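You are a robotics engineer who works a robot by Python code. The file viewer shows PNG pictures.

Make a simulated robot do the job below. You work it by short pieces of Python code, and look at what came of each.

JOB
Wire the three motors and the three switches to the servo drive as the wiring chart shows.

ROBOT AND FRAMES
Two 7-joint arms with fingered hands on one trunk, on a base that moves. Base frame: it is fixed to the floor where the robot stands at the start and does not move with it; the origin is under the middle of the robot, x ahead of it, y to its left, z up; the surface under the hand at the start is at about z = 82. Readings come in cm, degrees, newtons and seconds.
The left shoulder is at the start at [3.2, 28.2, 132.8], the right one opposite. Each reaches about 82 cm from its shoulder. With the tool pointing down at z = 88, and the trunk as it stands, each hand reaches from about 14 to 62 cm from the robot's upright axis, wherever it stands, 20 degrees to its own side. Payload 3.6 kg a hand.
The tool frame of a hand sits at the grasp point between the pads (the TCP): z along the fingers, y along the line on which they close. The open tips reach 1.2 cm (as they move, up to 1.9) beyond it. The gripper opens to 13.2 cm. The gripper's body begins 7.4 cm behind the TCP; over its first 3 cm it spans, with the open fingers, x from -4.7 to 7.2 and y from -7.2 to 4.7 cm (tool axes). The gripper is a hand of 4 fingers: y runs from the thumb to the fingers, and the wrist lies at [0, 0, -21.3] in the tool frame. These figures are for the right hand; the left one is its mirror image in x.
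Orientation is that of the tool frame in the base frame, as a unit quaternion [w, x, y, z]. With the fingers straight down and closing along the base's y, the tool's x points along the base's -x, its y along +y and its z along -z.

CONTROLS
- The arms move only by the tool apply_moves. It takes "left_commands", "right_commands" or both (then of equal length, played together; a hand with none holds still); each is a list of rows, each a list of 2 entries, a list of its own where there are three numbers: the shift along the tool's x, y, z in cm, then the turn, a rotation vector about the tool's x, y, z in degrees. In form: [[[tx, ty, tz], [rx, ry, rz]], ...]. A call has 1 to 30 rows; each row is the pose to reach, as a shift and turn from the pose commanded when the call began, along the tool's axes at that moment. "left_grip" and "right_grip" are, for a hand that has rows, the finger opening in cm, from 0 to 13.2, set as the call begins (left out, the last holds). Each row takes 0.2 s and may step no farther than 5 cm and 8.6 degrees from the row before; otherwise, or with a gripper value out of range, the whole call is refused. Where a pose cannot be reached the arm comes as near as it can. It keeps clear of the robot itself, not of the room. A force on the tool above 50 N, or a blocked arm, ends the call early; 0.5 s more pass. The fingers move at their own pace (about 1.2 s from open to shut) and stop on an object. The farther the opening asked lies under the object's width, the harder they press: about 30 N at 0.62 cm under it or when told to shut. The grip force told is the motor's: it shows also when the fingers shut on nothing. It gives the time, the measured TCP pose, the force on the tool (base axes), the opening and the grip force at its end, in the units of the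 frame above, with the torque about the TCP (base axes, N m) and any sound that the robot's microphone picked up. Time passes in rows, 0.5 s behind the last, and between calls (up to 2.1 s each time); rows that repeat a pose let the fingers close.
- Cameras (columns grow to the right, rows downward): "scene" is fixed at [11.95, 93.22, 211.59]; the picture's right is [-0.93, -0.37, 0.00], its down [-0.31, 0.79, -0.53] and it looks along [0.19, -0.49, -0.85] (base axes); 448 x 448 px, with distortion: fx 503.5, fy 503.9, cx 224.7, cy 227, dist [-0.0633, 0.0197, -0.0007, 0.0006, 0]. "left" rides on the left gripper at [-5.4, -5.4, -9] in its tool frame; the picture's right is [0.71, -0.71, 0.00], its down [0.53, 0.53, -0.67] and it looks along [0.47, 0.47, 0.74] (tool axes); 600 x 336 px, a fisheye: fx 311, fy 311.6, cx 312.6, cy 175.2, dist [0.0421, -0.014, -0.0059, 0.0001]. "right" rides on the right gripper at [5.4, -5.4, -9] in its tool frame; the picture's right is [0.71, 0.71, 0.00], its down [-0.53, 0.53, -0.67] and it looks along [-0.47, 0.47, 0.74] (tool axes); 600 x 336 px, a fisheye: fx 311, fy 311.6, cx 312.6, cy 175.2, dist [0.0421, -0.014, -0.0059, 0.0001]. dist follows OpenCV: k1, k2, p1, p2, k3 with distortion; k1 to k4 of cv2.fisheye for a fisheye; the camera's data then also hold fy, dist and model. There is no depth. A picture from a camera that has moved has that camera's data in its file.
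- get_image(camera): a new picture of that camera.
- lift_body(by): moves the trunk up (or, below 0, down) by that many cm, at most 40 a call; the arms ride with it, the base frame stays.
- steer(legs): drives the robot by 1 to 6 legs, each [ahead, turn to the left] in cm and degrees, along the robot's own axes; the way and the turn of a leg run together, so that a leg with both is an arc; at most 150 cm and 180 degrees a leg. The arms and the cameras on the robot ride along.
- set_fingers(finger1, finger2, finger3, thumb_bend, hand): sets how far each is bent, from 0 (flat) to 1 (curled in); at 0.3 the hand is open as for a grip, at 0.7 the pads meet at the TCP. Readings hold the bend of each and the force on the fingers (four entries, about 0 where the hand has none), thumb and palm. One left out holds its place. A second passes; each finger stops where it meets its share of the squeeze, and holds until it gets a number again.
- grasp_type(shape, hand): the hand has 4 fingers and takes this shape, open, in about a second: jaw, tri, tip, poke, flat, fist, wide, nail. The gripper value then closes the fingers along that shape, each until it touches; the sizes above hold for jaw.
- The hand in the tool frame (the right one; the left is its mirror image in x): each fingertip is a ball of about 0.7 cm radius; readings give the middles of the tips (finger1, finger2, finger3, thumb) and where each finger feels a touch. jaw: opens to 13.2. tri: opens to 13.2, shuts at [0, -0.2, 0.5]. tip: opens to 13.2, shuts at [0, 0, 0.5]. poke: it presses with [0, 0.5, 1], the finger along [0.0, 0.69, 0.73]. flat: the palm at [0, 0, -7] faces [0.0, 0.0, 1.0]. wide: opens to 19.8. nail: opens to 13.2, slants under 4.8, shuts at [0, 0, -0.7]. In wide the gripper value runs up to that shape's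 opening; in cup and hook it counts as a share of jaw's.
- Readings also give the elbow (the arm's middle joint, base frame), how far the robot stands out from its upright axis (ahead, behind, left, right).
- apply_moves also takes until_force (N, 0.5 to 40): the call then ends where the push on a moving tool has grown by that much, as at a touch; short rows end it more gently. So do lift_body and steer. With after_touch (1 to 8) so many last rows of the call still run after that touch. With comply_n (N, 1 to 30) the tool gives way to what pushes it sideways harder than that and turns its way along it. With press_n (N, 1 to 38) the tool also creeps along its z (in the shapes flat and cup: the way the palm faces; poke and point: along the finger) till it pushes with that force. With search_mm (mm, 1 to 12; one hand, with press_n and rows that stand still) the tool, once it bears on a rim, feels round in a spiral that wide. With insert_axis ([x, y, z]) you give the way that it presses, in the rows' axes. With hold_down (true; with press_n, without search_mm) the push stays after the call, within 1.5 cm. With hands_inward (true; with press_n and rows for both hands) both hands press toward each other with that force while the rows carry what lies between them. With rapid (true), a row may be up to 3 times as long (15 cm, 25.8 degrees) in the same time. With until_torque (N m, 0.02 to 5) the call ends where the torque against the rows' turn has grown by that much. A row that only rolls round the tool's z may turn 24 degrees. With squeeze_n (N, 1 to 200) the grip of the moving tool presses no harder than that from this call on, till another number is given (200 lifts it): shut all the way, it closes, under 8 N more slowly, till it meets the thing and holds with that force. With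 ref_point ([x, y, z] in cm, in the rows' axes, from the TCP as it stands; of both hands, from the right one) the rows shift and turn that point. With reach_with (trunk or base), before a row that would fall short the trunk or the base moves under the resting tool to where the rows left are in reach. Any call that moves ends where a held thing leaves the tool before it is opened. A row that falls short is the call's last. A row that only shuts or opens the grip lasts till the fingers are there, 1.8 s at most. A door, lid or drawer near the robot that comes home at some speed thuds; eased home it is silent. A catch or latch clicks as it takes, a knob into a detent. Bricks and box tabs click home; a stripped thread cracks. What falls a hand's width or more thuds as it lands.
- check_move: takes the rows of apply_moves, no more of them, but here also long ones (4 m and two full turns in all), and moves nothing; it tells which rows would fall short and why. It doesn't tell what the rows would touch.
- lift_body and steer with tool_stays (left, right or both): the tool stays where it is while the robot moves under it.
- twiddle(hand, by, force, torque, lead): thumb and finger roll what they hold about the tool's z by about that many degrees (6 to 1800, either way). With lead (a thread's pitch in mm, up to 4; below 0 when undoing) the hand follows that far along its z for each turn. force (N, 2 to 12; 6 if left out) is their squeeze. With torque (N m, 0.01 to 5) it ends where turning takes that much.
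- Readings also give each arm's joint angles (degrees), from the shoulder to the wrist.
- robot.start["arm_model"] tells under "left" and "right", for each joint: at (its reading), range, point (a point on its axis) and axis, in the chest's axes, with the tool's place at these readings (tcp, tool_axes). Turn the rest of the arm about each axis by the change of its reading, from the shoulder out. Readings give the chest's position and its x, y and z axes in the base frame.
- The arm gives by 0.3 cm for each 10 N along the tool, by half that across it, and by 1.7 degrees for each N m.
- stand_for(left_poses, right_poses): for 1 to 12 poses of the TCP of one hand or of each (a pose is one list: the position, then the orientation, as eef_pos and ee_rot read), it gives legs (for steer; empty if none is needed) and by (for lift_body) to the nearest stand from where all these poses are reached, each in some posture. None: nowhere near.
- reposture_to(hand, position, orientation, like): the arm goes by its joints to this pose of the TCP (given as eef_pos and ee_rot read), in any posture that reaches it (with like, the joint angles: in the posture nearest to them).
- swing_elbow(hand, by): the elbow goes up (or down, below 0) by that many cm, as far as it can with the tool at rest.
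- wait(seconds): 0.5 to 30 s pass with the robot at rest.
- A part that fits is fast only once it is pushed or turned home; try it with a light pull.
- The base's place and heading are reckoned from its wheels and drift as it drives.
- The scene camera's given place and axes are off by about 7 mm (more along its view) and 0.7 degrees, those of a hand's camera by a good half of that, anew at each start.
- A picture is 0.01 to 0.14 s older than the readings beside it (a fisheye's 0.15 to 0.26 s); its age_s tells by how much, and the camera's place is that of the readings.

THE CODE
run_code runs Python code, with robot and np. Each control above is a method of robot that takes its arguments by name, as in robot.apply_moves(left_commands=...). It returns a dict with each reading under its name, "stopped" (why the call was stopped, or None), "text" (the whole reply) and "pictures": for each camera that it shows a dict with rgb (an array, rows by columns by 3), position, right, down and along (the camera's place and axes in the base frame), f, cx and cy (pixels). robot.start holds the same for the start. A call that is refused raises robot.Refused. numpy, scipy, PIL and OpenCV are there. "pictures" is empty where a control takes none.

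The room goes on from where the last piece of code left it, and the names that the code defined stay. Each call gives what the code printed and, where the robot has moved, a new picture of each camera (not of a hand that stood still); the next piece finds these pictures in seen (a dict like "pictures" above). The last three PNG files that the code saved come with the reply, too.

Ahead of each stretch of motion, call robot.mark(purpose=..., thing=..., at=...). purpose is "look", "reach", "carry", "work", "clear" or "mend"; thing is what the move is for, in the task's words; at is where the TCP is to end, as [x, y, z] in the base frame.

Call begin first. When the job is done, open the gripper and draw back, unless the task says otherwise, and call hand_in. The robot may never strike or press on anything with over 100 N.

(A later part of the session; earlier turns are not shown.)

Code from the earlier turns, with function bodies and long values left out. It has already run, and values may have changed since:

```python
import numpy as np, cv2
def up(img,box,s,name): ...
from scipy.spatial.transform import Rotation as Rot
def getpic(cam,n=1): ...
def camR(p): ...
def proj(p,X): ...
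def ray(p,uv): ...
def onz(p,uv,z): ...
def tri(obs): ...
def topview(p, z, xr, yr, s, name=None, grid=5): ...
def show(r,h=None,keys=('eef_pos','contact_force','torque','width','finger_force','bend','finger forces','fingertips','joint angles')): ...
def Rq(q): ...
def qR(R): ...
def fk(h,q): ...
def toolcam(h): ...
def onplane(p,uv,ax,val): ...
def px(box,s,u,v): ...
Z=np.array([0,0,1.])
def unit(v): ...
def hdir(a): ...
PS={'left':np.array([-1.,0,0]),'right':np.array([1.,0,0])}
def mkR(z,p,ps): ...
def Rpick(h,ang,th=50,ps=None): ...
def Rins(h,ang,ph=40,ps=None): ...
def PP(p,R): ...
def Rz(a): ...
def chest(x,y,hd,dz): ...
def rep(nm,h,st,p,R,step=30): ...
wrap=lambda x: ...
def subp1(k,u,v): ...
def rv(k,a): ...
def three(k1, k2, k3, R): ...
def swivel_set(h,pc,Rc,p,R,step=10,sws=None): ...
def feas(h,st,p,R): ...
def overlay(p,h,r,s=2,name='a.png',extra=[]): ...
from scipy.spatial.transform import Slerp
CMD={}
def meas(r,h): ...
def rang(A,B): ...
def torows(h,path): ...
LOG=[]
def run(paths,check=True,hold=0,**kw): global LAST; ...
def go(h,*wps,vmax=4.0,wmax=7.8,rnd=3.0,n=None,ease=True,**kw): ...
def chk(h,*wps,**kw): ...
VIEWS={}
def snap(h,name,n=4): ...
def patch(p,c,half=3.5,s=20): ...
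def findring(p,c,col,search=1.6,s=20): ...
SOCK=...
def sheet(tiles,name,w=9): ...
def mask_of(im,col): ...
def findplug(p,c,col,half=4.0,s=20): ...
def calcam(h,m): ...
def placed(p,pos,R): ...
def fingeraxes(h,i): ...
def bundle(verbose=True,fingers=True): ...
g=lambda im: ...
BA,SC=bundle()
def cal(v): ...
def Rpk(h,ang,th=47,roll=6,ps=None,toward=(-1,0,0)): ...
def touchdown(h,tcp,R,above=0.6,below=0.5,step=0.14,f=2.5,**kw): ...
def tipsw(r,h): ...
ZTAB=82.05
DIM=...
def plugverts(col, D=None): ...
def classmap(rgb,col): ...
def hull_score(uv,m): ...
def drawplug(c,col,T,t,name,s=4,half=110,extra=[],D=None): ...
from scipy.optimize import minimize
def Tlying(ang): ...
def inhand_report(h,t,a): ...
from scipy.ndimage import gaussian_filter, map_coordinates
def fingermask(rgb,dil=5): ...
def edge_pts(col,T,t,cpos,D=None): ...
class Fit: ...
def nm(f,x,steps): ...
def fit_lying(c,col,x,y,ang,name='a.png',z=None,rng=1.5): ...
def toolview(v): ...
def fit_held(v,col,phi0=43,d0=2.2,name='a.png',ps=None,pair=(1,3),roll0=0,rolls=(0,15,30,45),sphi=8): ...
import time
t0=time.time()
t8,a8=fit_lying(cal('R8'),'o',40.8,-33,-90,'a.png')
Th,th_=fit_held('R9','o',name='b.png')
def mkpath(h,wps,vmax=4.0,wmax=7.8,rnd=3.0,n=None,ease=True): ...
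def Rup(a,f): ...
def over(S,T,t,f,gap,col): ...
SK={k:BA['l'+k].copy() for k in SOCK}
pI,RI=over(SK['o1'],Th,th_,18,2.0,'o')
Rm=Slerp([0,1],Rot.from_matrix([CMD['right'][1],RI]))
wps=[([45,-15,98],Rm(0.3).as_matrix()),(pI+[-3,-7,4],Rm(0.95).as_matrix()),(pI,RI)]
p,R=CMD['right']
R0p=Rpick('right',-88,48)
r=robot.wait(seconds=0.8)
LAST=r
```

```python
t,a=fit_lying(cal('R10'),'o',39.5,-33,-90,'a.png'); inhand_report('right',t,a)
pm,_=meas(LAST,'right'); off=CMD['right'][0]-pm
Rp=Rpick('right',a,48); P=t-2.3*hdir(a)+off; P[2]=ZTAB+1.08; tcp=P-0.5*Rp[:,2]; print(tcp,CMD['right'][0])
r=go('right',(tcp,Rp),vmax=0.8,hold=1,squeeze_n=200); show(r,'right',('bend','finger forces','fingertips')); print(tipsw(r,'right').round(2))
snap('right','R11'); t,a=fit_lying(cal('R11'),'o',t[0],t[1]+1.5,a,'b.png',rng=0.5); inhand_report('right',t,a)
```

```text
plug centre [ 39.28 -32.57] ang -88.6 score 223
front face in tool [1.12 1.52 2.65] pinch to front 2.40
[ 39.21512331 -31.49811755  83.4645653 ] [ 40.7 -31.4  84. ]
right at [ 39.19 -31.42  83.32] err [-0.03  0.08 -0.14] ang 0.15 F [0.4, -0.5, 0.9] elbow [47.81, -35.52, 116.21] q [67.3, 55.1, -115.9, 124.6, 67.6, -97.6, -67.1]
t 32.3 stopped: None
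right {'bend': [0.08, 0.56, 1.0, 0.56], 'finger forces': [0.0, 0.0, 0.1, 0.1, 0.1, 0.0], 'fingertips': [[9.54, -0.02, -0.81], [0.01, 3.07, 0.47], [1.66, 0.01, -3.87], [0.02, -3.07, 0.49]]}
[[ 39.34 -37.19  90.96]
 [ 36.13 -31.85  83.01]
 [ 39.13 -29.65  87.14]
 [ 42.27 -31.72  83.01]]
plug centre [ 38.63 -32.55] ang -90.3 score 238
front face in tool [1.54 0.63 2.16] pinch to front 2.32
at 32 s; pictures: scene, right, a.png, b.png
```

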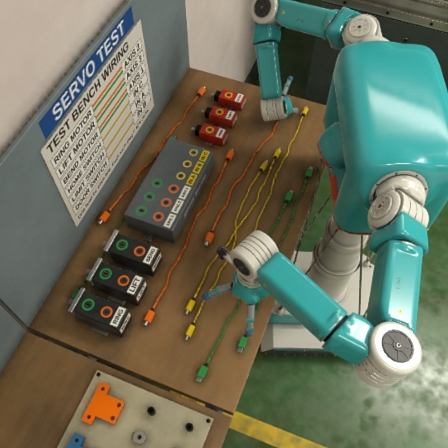

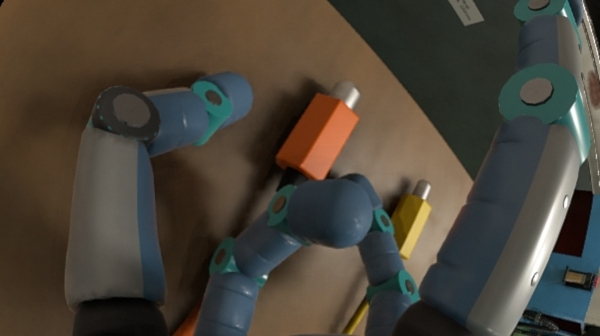

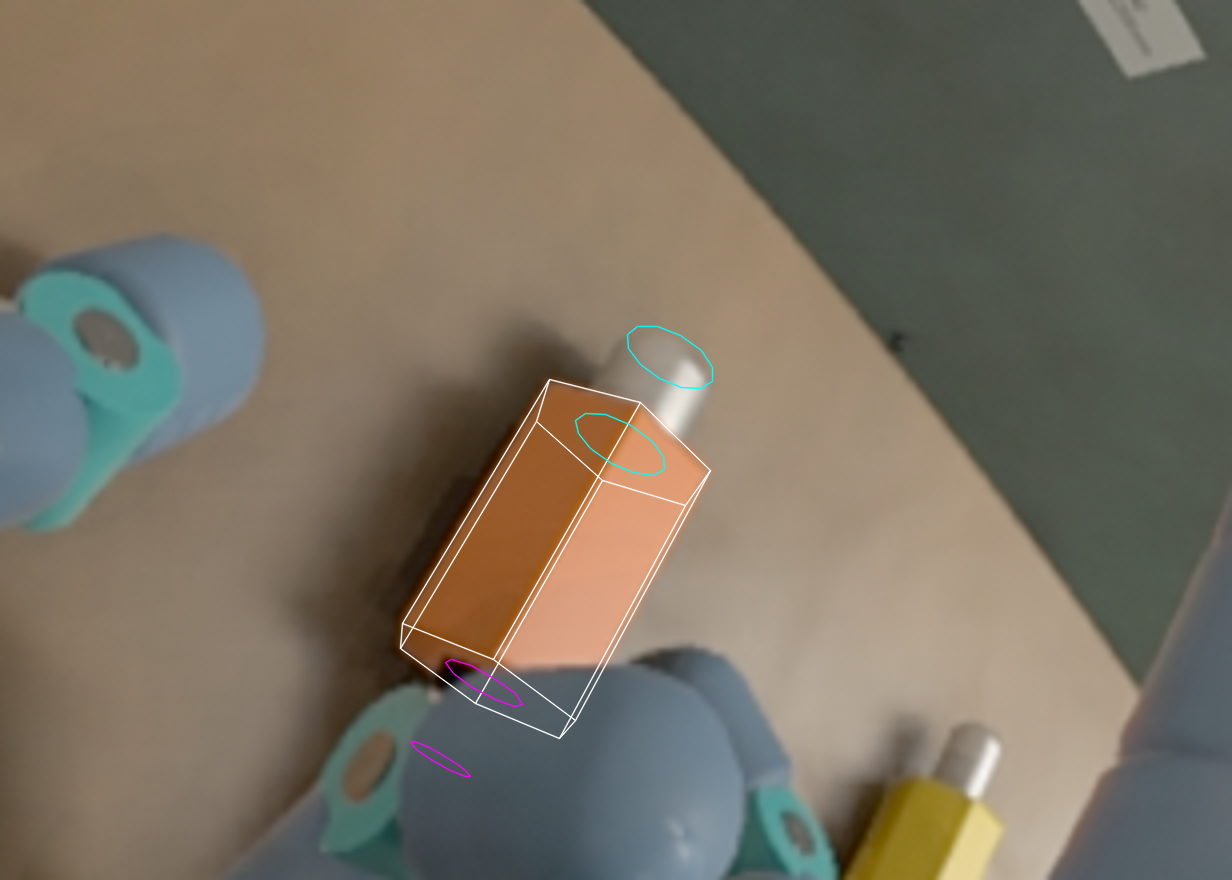

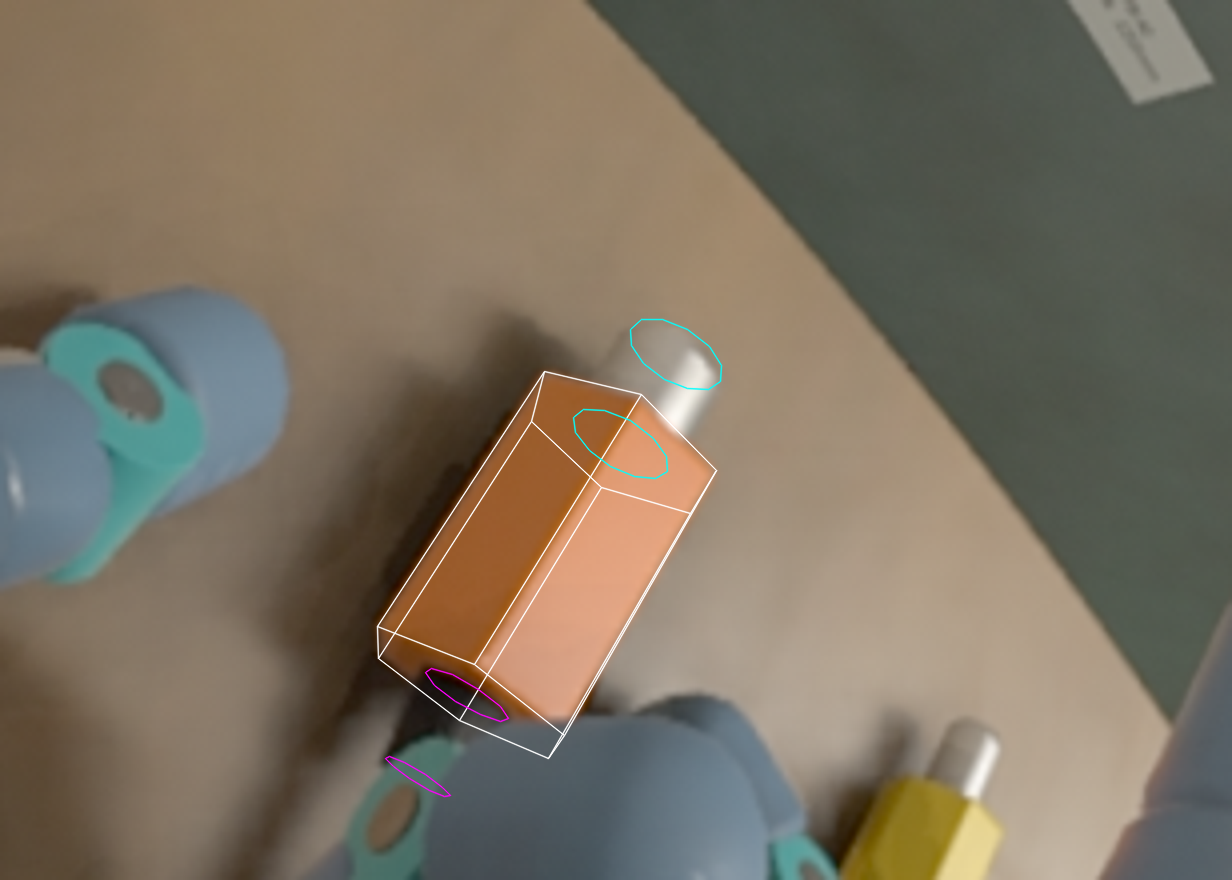

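```python
p,R=CMD['right']
r=go('right',(p+[-0.6,0,0.05],R),n=1)
r=robot.set_fingers(hand='right',finger2=0.72,thumb_bend=0.72); LAST=r; show(r,'right',('contact_force','bend','finger forces','fingertips'))
r=robot.wait(seconds=0.5); LAST=r; show(r,'right',('contact_force','bend','finger forces','fingertips'))
snap('right','R12'); up(g(VIEWS['R12']['rgbf']),(80,40,520,300),3.5,'a.png')
```

```text
right at [ 38.39 -31.51  83.43] err [-0.23 -0.01 -0.08] ang 0.25 F [0.1, -0.1, 0.3] elbow [47.6, -35.92, 116.33] q [66.9, 54.9, -116.0, 125.7, 67.4, -97.9, -65.8]
t 34.2 stopped: None
right {'contact_force': [0.1, 0.5, -0.2], 'bend': [0.08, 0.65, 1.0, 0.85], 'finger forces': [0.0, 0.1, 0.0, 0.0, 0.0, 0.0], 'fingertips': [[9.54, -0.02, -0.81], [0.0, 1.37, 0.69], [1.66, 0.01, -3.87], [-0.15, 0.71, -0.33]]}
t 35.0 stopped: None
right {'contact_force': [-0.7, -0.2, -0.5], 'bend': [0.08, 0.68, 1.0, 0.75], 'finger forces': [0.0, 0.1, 0.1, 0.0, 0.0, 0.0], 'fingertips': [[9.54, -0.02, -0.81], [-0.06, 0.95, 0.55], [1.66, 0.01, -3.87], [-0.08, -0.12, 0.08]]}
at 35 s; pictures: scene, right, a.png
```

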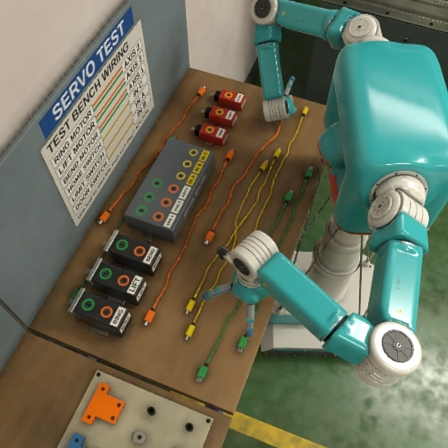

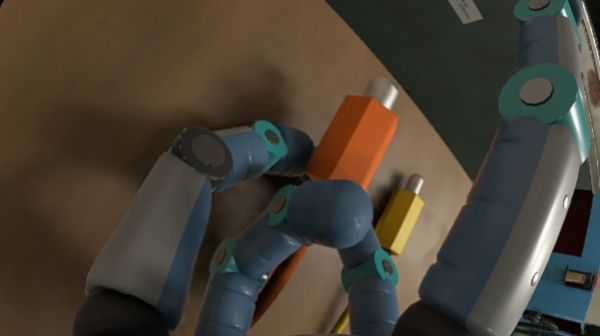

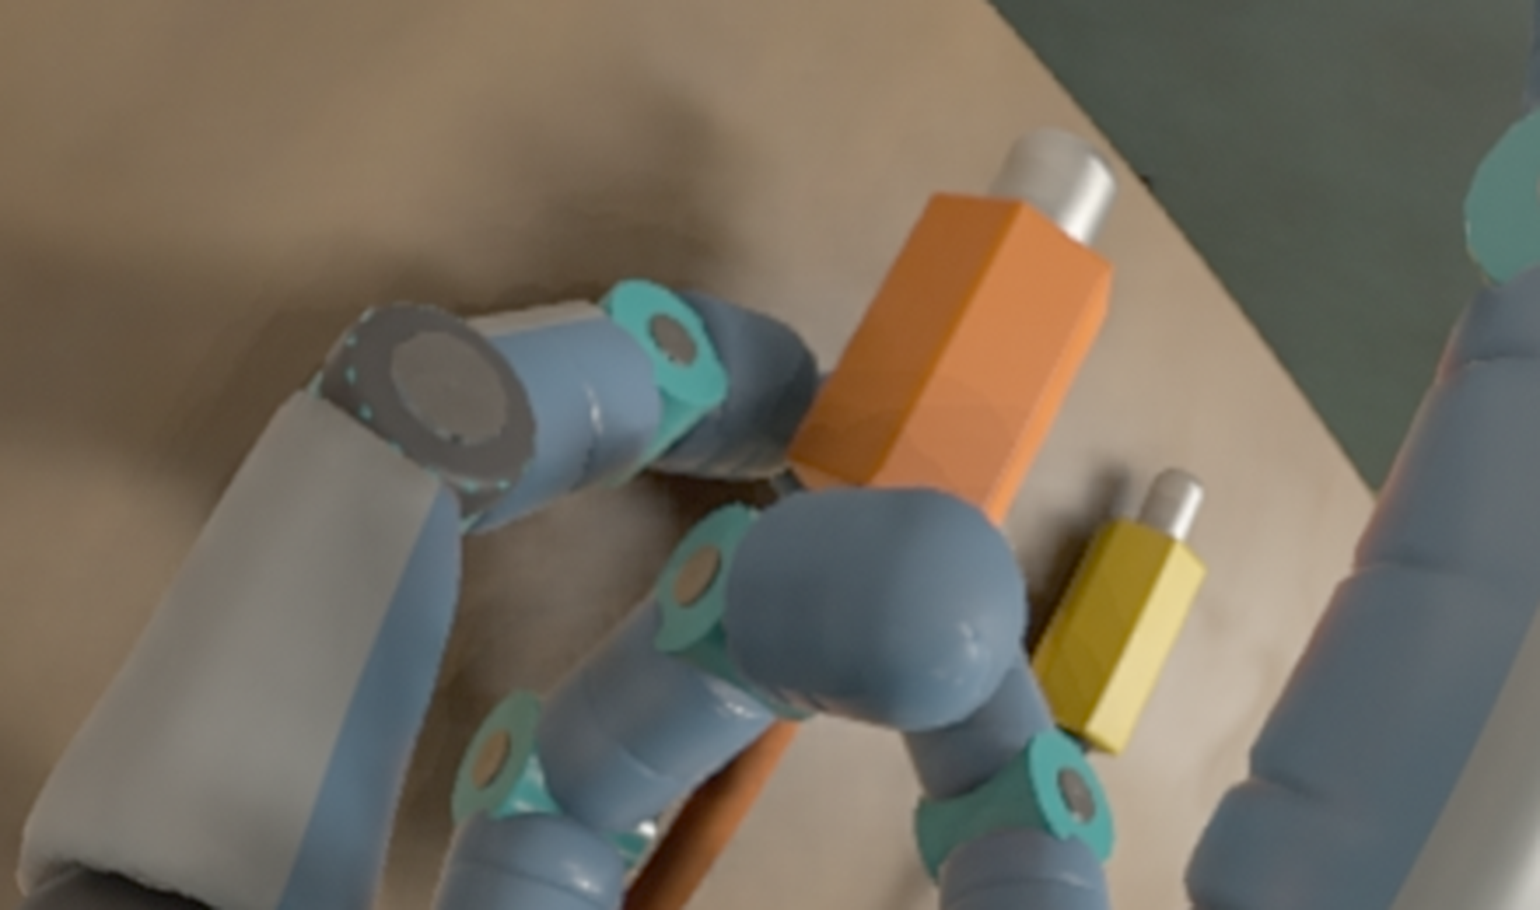

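```python
r=robot.set_fingers(hand='right',finger2=0.53,thumb_bend=0.6); LAST=r; show(r,'right',('contact_force','bend','finger forces','fingertips'))
p,R=CMD['right']
r=go('right',(p+[0,0,0.2],R),n=1,hold=3,squeeze_n=24); show(r,'right',('contact_force','bend','finger forces','fingertips'))
snap('right','R13'); t,a=fit_lying(cal('R13'),'o',38.0,-32.8,-90,'b.png'); inhand_report('right',t,a)
```

```text
t 36.2 stopped: None
right {'contact_force': [-0.2, -0.1, 0.6], 'bend': [0.08, 0.54, 1.0, 0.6], 'finger forces': [0.0, 0.0, 0.0, 0.0, 0.1, 0.0], 'fingertips': [[9.54, -0.02, -0.81], [0.02, 3.39, 0.51], [1.66, 0.01, -3.87], [-0.02, -2.06, 0.36]]}
right at [ 38.68 -31.57  83.35] err [ 0.06 -0.07 -0.36] ang 0.27 F [0.4, 0.3, 0.7] elbow [48.0, -35.77, 116.46] q [67.1, 55.1, -115.9, 125.8, 67.6, -98.0, -65.9]
t 37.1 stopped: None
right {'contact_force': [0.4, 0.3, 0.7], 'bend': [0.08, 0.53, 1.0, 0.6], 'finger forces': [0.0, 0.0, 0.0, 0.0, 0.1, 0.0], 'fingertips': [[9.54, -0.02, -0.81], [0.01, 3.51, 0.45], [1.66, 0.01, -3.87], [0.0, -2.27, 0.61]]}
plug centre [ 37.19 -32.71] ang -92.7 score 194
front face in tool [1.51 1.63 2.18] pinch to front 2.40
at 37 s; pictures: scene, right, b.png
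```

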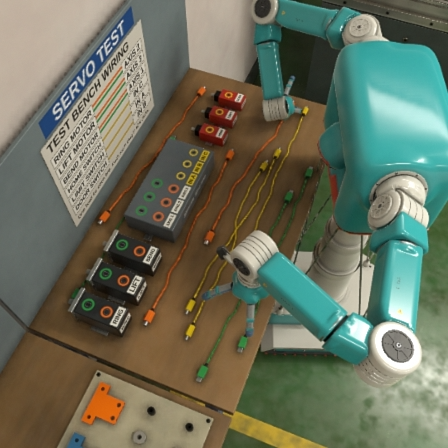

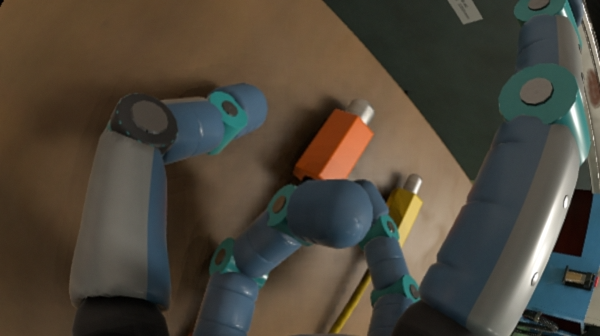

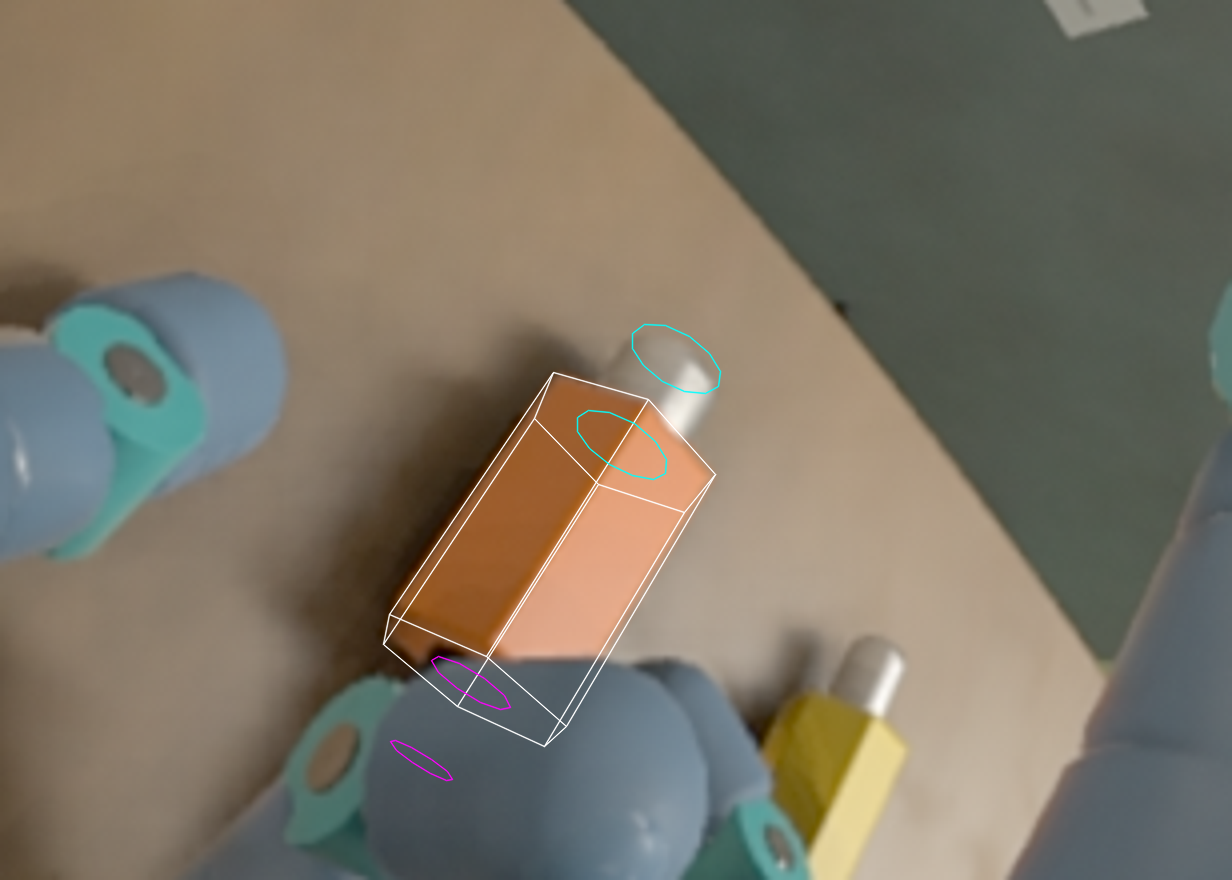

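```python
def run(paths,check=True,hold=0,quiet=False,**kw):
    global LAST
    n=max(len(p) for p in paths.values())+hold
    paths={h:p+[p[-1]]*(n-len(p)) for h,p in paths.items()}
    for i0 in range(0,n,30):
        a={h+'_commands':torows(h,p[i0:i0+30]) for h,p in paths.items()}
        if check:
            c=robot.check_move(**a)
            if 'fall short' in c['text']: print('NOT RUN:',c['text']); raise RuntimeError('short')
        r=robot.apply_moves(**a,**kw); LAST=r; LOG.append(r['text'])
        for h,p in paths.items():
            pm,Rm=meas(r,h); pe,Re=p[i0:i0+30][-1]; Fm=np.linalg.norm(r[h+'_contact_force'])
            if r['stopped'] or 'press_n' in kw or np.linalg.norm(pm-pe)>0.9: CMD[h]=(pm,Rm)
            elif Fm<2 and i0+30>=n: CMD[h]=(pe+0.3*(pm-pe),Re@Rot.from_rotvec(0.3*Rot.from_matrix(Re.T@Rm).as_rotvec()).as_matrix())
            else: CMD[h]=(pe,Re)
            if not quiet: print(h,'at',pm.round(2),'err',(pm-pe).round(2),'ang %.2f'%rang(Rm,Re),'F',r[h+'_contact_force'],'elbow',r[h+'_elbow'],'q',r[h+'_joint angles'])
        for ln in r['text'].split('\n'):
            if ln.split(':')[0] not in r and not ln.startswith(('robot x','trunk','chest','stands','left joints','right joints')): print('>>',ln)
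        for k in r:
            if 'sound' in k: print('SOUND',r[k])
        if r['stopped']: break
    return r
def fingers(h,**kw):
    global LAST
    LAST=robot.set_fingers(hand=h,**kw); LOG.append(LAST['text']); fs(h); return LAST
def fs(h):
    r=LAST; print('t',r['t'],'bend',r[h+'_bend'],'ff',r[h+'_finger forces'],'tips',r[h+'_fingertips'],'touch',r.get(h+'_touch'),'F',r[h+'_contact_force'],*[r[k] for k in r if 'sound' in k])
def pause(h,s=0.5):
    global LAST
    LAST=robot.wait(seconds=s); fs(h)
p,R=CMD['right']; CMD['right']=(p+[-0.07,0,-0.17],R); p=CMD['right'][0]
r=go('right',(p+[-1.4,-0.1,0.02],R),n=2,ease=False)
fingers('right',thumb_bend=0.635)
snap('right','R14'); t,a=fit_lying(cal('R14'),'o',37.2,-32.7,-92,'b.png',rng=0.5); inhand_report('right',t,a)
```

```text
right at [ 37.22 -31.63  83.66] err [ 0.07 -0.03  0.1 ] ang 0.27 F [-0.3, 0.9, -0.7] elbow [47.68, -35.76, 115.86] q [66.2, 54.7, -116.3, 128.0, 67.0, -98.7, -63.1]
t 38.8 bend [0.08, 0.53, 1.0, 0.63] ff [0.0, 0.1, 0.1, 0.0, 0.0, 0.0] tips [[9.54, -0.02, -0.81], [0.01, 3.51, 0.45], [1.66, 0.01, -3.87], [0.02, -1.85, 0.47]] touch None F [-0.3, -0.4, 0.4]
plug centre [ 36.97 -32.78] ang -93.3 score 254
front face in tool [1.28 0.4  2.42] pinch to front 2.34
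at 39 s; pictures: scene, right, b.png
```

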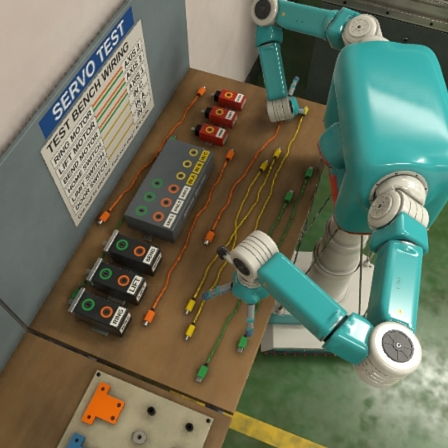

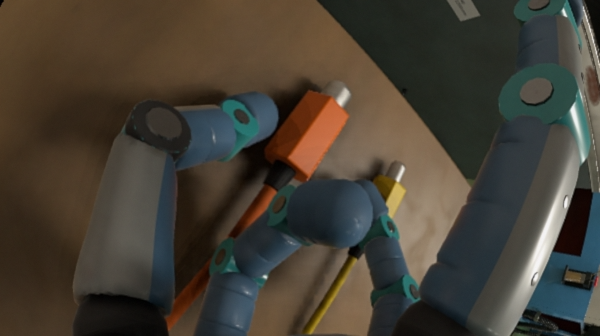

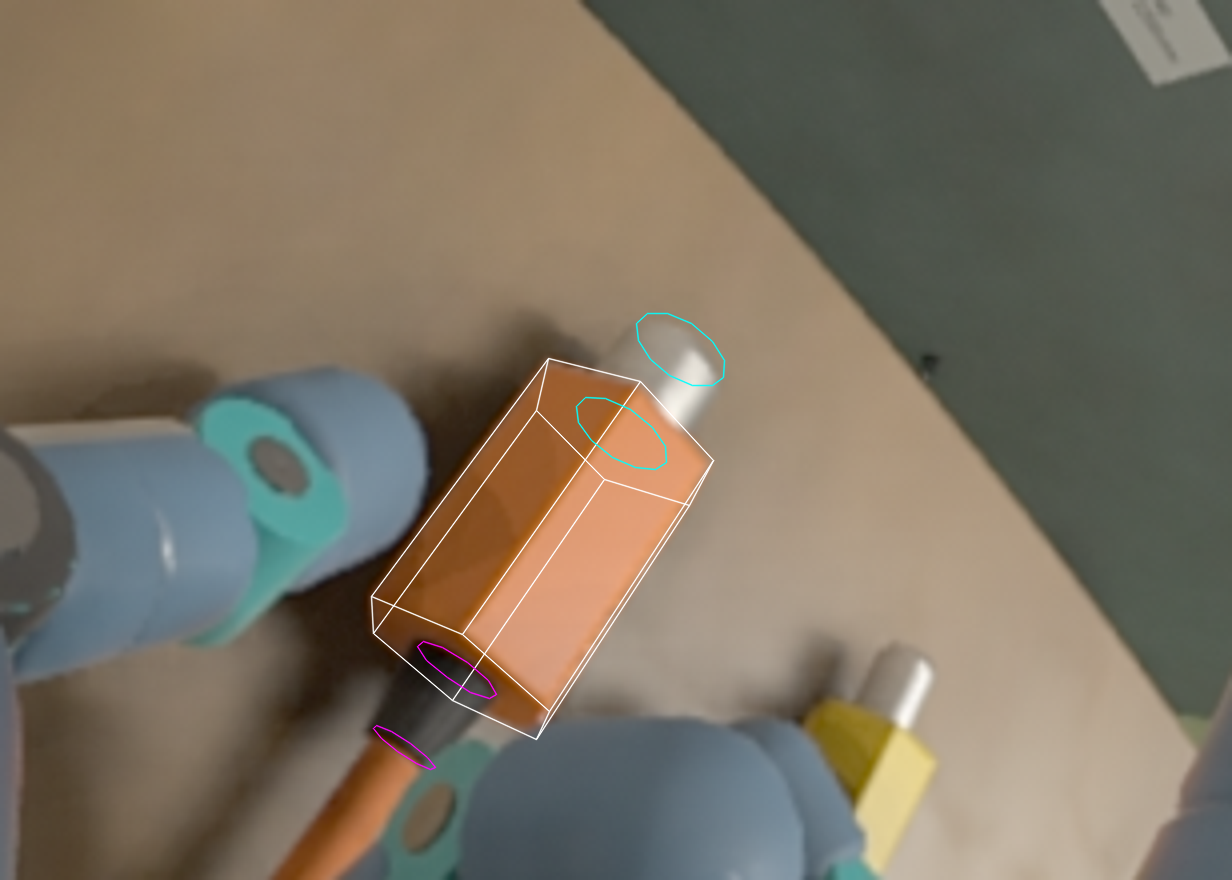

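```python
fingers('right',finger2=0.74); pause('right',0.5)
snap('right','R15'); up(g(VIEWS['R15']['rgbf']),(80,40,520,300),3.5,'a.png')
```

```text
t 40.1 bend [0.08, 0.67, 1.0, 0.63] ff [0.1, 1.8, 0.0, 0.0, 1.5, 0.0] tips [[9.54, -0.02, -0.81], [0.0, 1.12, 0.55], [1.66, 0.01, -3.87], [-0.03, -1.89, 0.62]] touch [None, [-0.18, 0.75, 0.73], None, [-0.16, -1.46, 0.7]] F [0.2, 0.4, 0.8]
t 40.6 bend [0.08, 0.71, 1.0, 0.62] ff [0.1, 5.6, 0.1, 0.0, 5.7, 0.1] tips [[9.54, -0.02, -0.81], [0.03, 0.64, 0.3], [1.66, 0.01, -3.87], [-0.02, -2.11, 0.55]] touch [None, [-0.05, 0.31, 0.6], None, [-0.19, -1.71, 0.72]] F [-0.5, -0.3, 2.3]
at 41 s; pictures: scene, a.png
```

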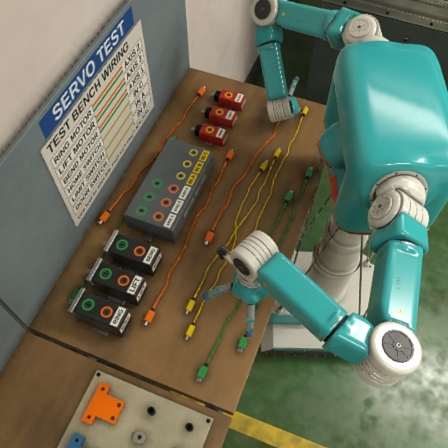

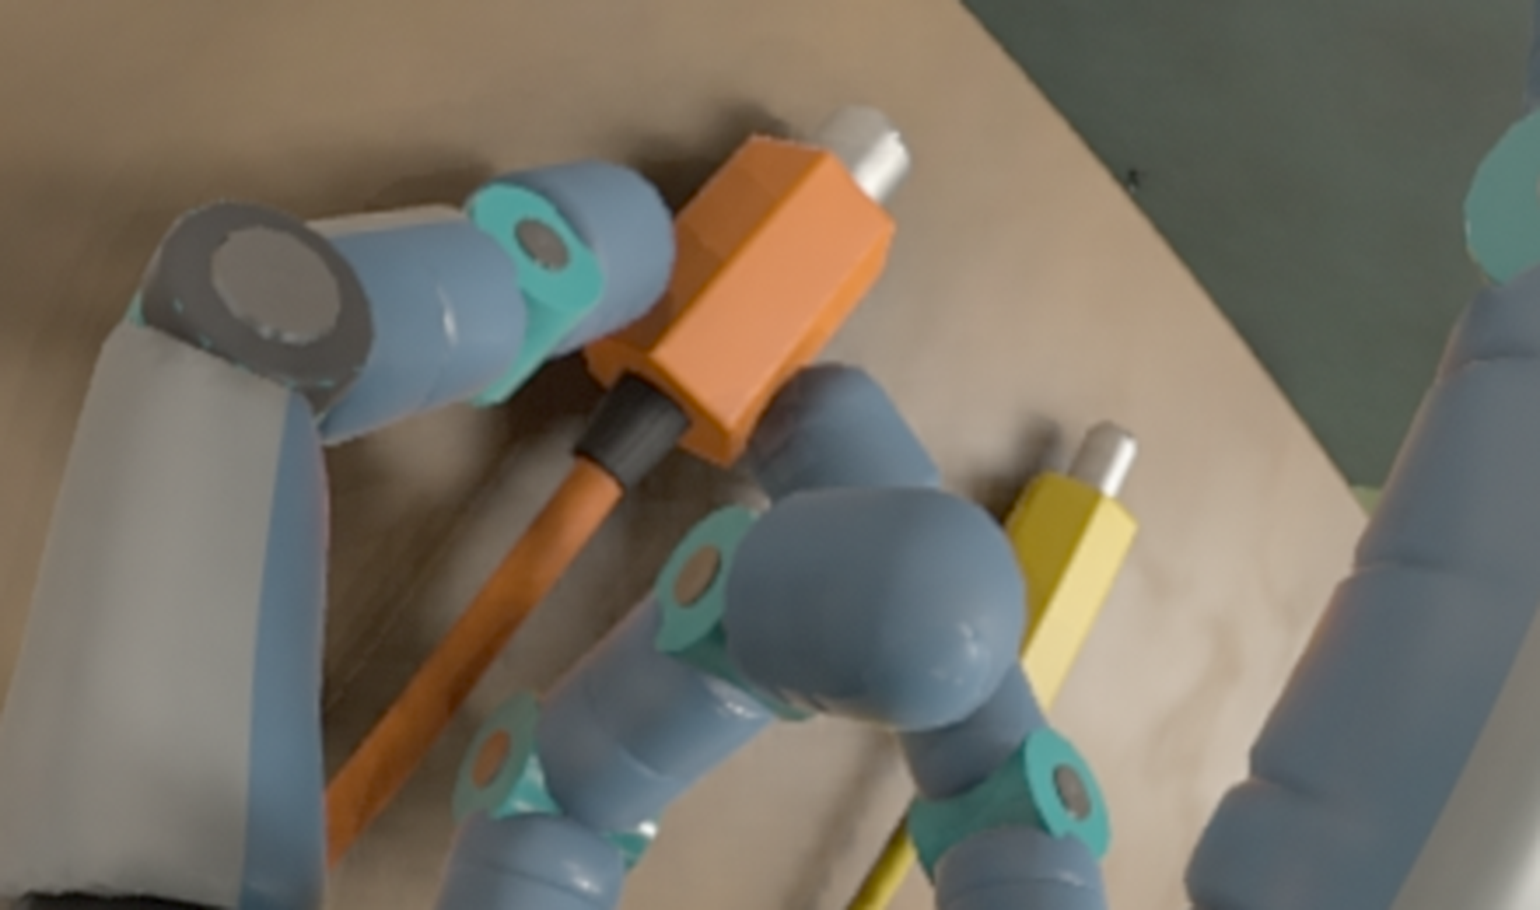

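```python
fingers('right',thumb_bend=0.70); pause('right',0.5)
snap('right','R16'); up(g(VIEWS['R16']['rgbf']),(80,40,520,300),3.5,'a.png')
```

```text
t 41.6 bend [0.08, 0.71, 1.0, 0.7] ff [0.0, 7.8, 0.0, 0.0, 8.1, 0.0] tips [[9.54, -0.02, -0.81], [-0.06, 0.57, 0.36], [1.66, 0.01, -3.87], [0.04, -2.07, 1.09]] touch [None, [-0.17, 0.37, 0.92], None, [-0.16, -1.71, 1.24]] F [-0.6, 0.7, 5.7]
t 42.1 bend [0.08, 0.71, 1.0, 0.7] ff [0.0, 7.7, 0.0, 0.0, 8.0, 0.1] tips [[9.54, -0.02, -0.81], [-0.06, 0.57, 0.36], [1.66, 0.01, -3.87], [0.04, -2.07, 1.09]] touch [None, [-0.13, 0.42, 0.89], None, [-0.19, -1.73, 1.16]] F [-1.0, 0.9, 6.8]
at 42 s; pictures: scene, a.png
```

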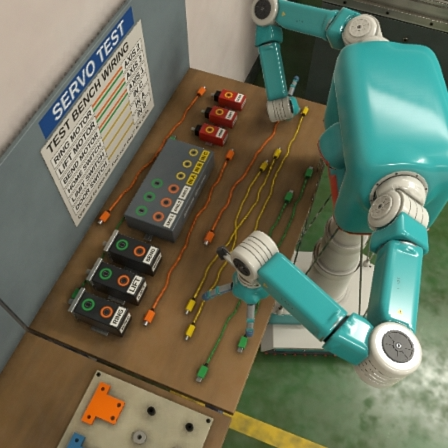

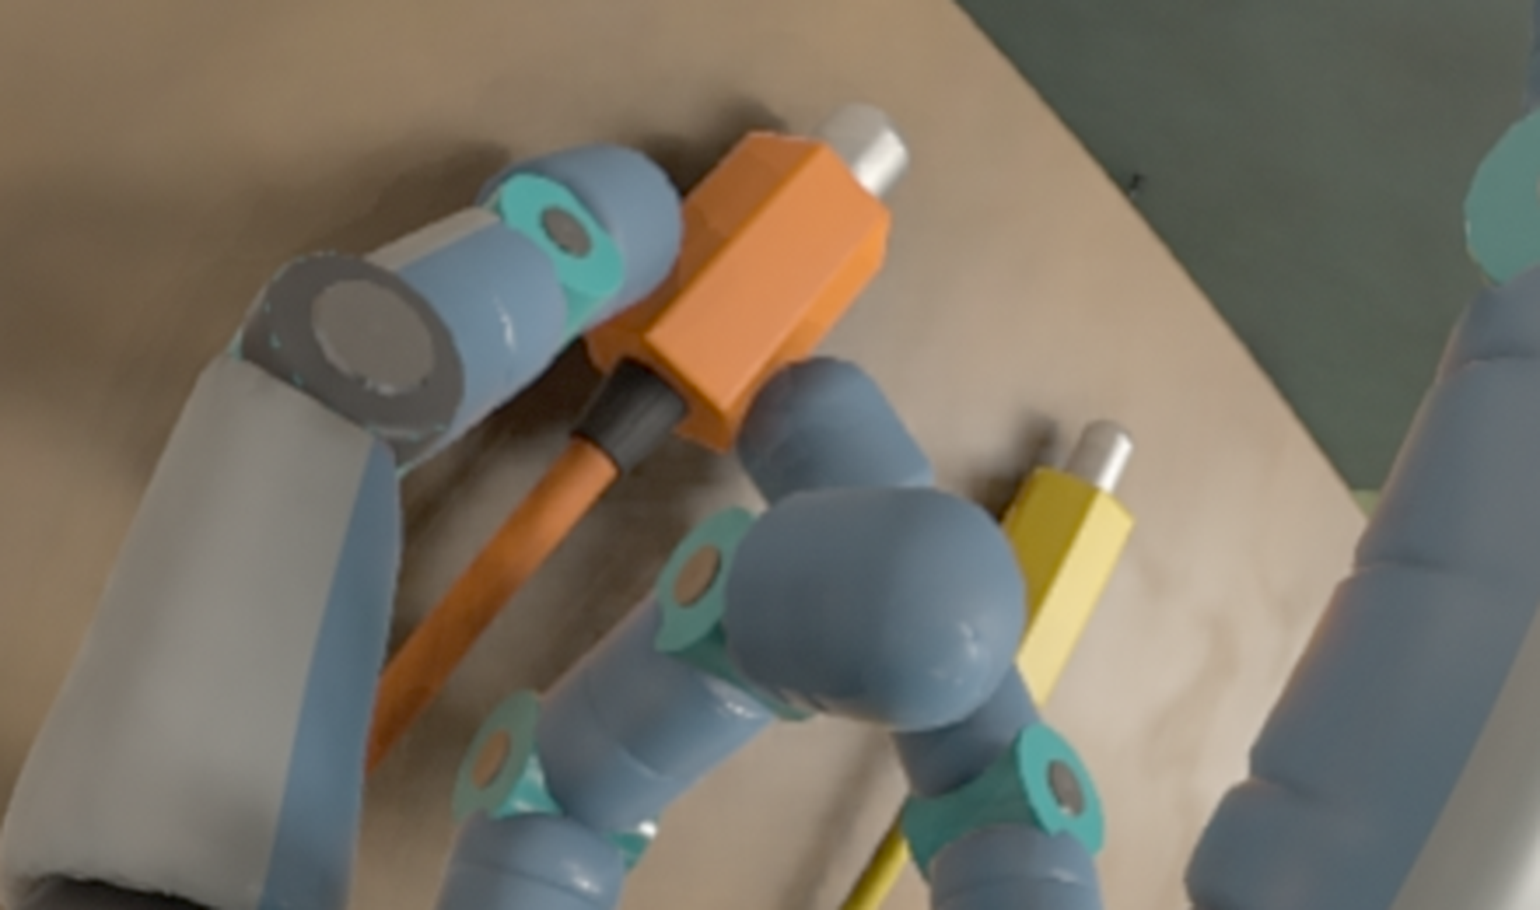

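```python
fingers('right',thumb_bend=0.58,finger2=0.58); pause('right',0.6)
snap('right','R17'); t,a=fit_lying(cal('R17'),'o',37.6,-32.7,-100,'b.png',rng=1.0); inhand_report('right',t,a)
```

```text
t 43.2 bend [0.08, 0.58, 1.0, 0.57] ff [0.0, 0.0, 0.0, 0.1, 0.0, 0.0] tips [[9.54, -0.02, -0.81], [-0.02, 2.62, 0.5], [1.66, 0.01, -3.87], [-0.02, -3.01, 0.62]] touch None F [-0.3, 1.4, 0.4]
t 43.8 bend [0.08, 0.57, 1.0, 0.57] ff [0.0, 0.0, 0.1, 0.1, 0.1, 0.0] tips [[9.54, -0.02, -0.81], [0.05, 2.74, 0.47], [1.66, 0.01, -3.87], [-0.01, -2.92, 0.54]] touch None F [1.1, -0.1, -0.2]
plug centre [ 37.65 -32.76] ang -96.8 score 302
front face in tool [ 1.29 -0.37  2.39] pinch to front 2.23
at 44 s; pictures: scene, b.png
```

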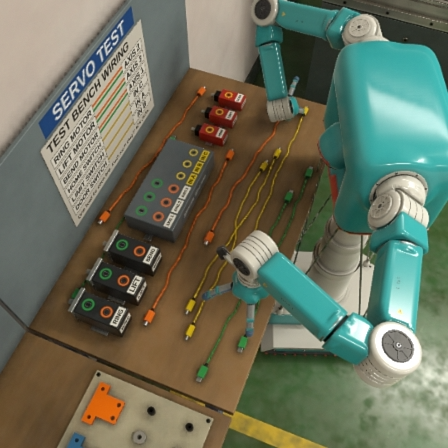

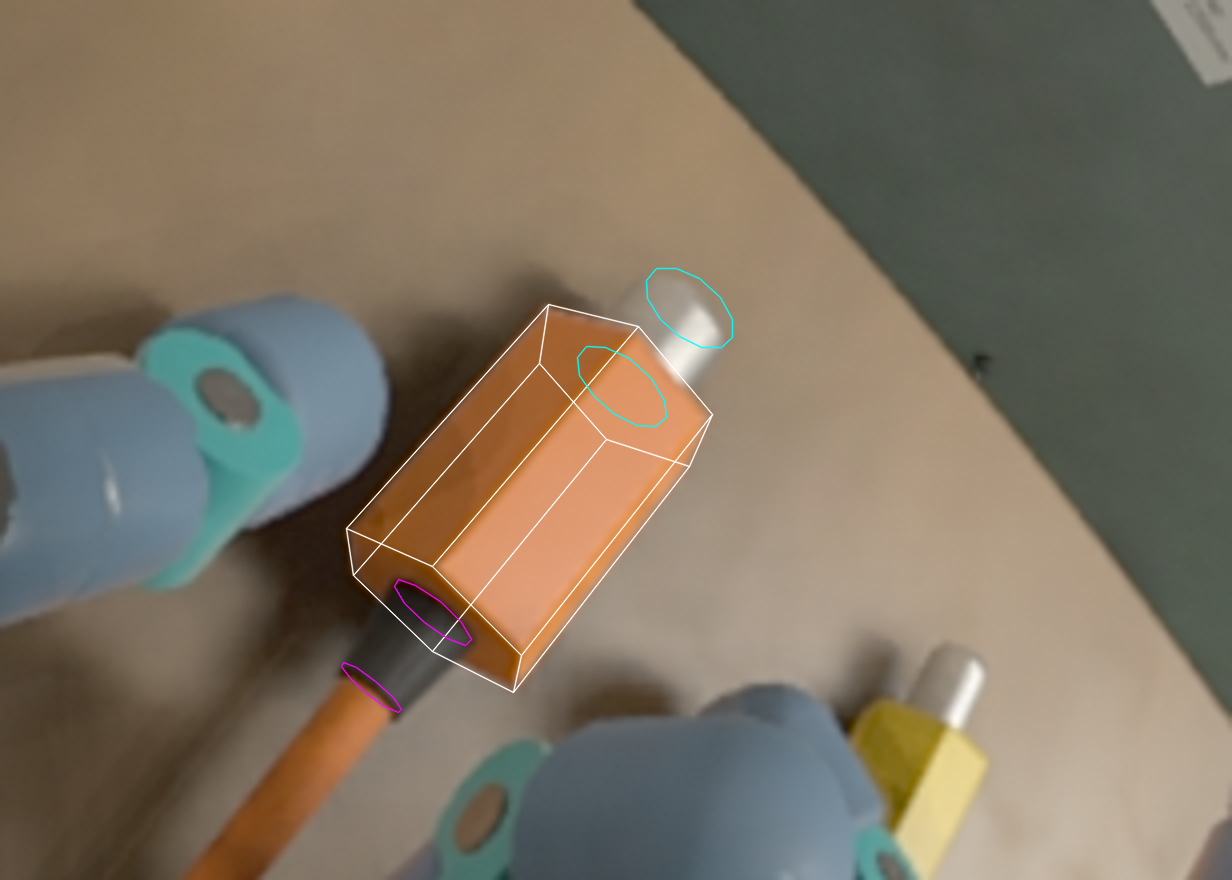

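```python
pm,_=meas(LAST,'right'); p,R=CMD['right']; off=p-pm
Rp=Rpick('right',a,48); P=t-2.15*hdir(a)+off; tcp=P-0.5*Rp[:,2]; tcp[2]=p[2]-0.08
r=go('right',(tcp,Rp),n=2,ease=False,squeeze_n=24)
fingers('right',thumb_bend=0.78,finger2=0.78); pause('right',0.5)
snap('right','R18'); up(g(VIEWS['R18']['rgbf']),(80,40,520,300),3.5,'a.png')
```

```text
right at [ 37.83 -31.75  83.5 ] err [-0.07 -0.02 -0.01] ang 0.29 F [-0.6, -0.4, -0.6] elbow [47.43, -36.9, 116.38] q [66.2, 57.3, -113.5, 124.2, 72.1, -96.3, -63.6]
t 46.1 bend [0.08, 0.58, 1.0, 0.76] ff [0.0, 11.7, 0.0, 0.1, 13.2, 0.1] tips [[9.54, -0.02, -0.81], [0.0, 2.49, 0.74], [1.66, 0.01, -3.87], [-0.08, -0.22, 0.27]] touch [None, [-0.14, 2.16, 0.79], None, [-0.24, 0.07, 0.45]] F [0.7, -0.8, 3.7]
t 46.6 bend [0.08, 0.59, 1.0, 0.76] ff [0.0, 11.7, 0.1, 0.0, 12.9, 0.0] tips [[9.54, -0.02, -0.81], [0.0, 2.49, 0.74], [1.66, 0.01, -3.87], [-0.08, -0.22, 0.27]] touch [None, [-0.16, 2.09, 0.8], None, [-0.25, 0.09, 0.45]] F [1.1, -0.3, 4.8]
at 47 s; pictures: scene, right, a.png
```

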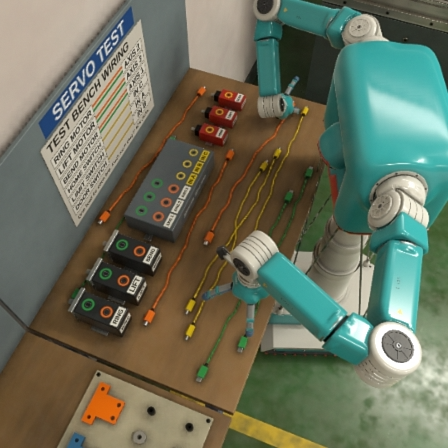

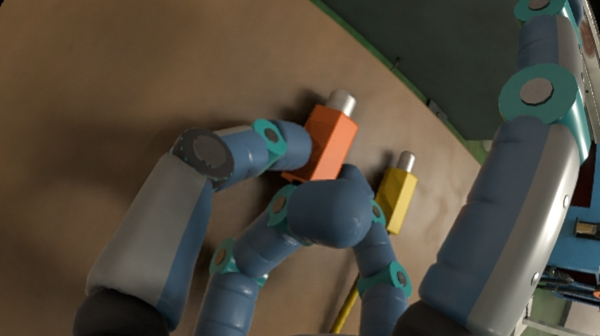

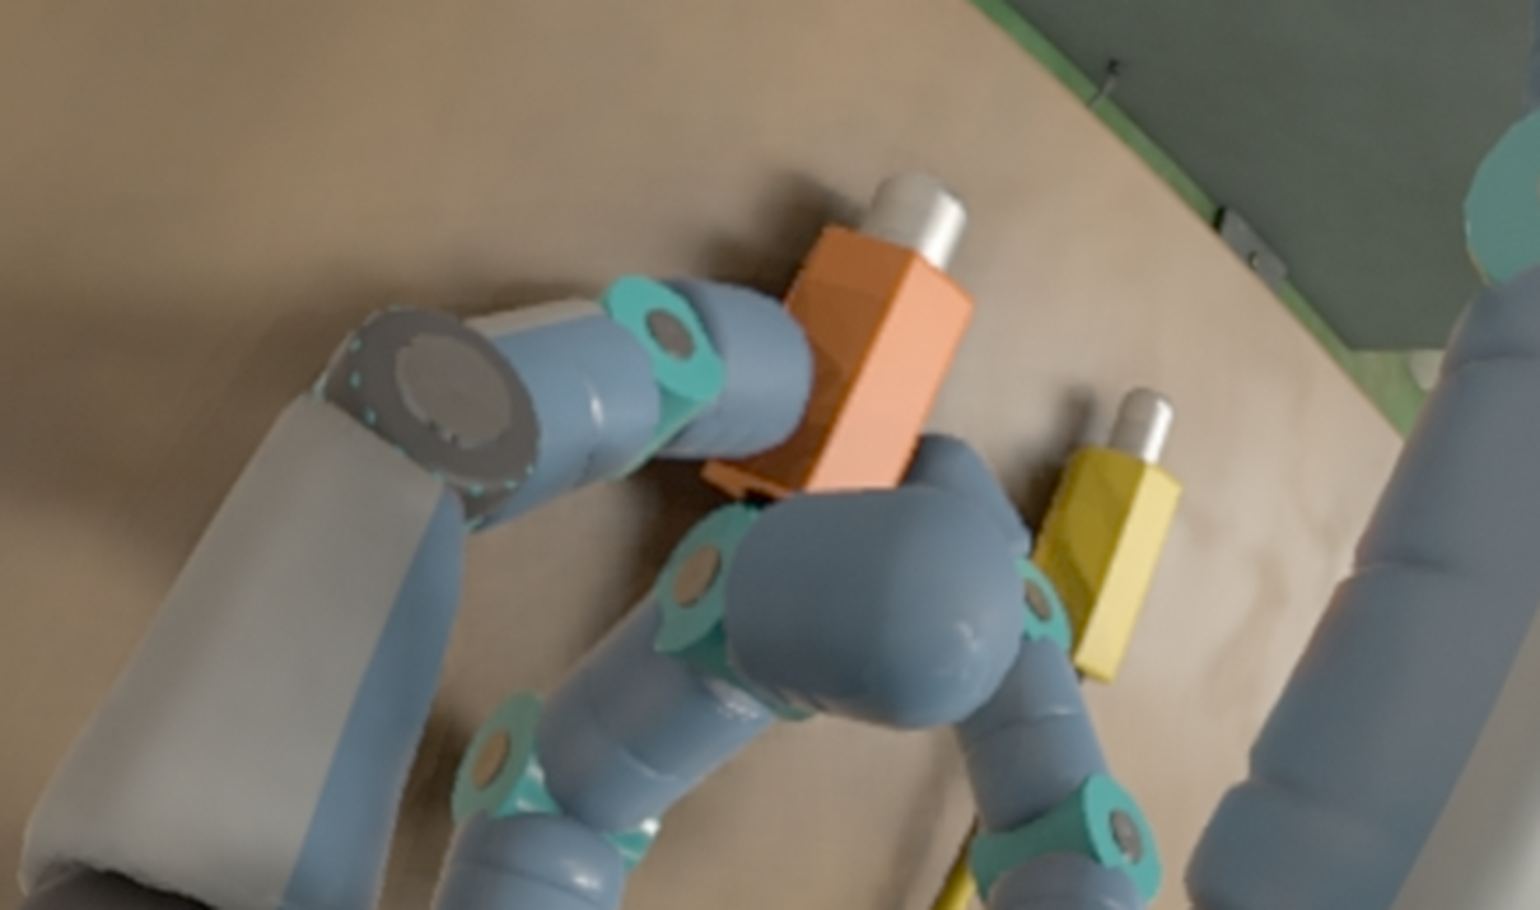

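```python
fingers('right',thumb_bend=0.6,finger2=0.655); pause('right',0.5)
snap('right','R19'); t,a=fit_lying(cal('R19'),'o',37.6,-32.7,-97,'b.png',rng=1.0); inhand_report('right',t,a)
```

```text
t 47.8 bend [0.08, 0.69, 1.0, 0.6] ff [0.0, 0.3, 0.1, 0.0, 0.0, 0.1] tips [[9.54, -0.02, -0.81], [0.03, 1.02, 0.32], [1.66, 0.01, -3.87], [-0.01, -2.71, 0.8]] touch None F [0.0, -0.4, -0.2]
t 48.3 bend [0.08, 0.69, 1.0, 0.6] ff [0.0, 0.1, 0.1, 0.0, 0.0, 0.0] tips [[9.54, -0.02, -0.81], [0.03, 1.02, 0.32], [1.66, 0.01, -3.87], [-0.01, -2.71, 0.8]] touch None F [0.0, 0.2, 0.0]
plug centre [ 38.65 -32.72] ang -86.5 score 301
front face in tool [ 1.26 -1.02  2.15] pinch to front 2.25
at 48 s; pictures: scene, right, b.png
```

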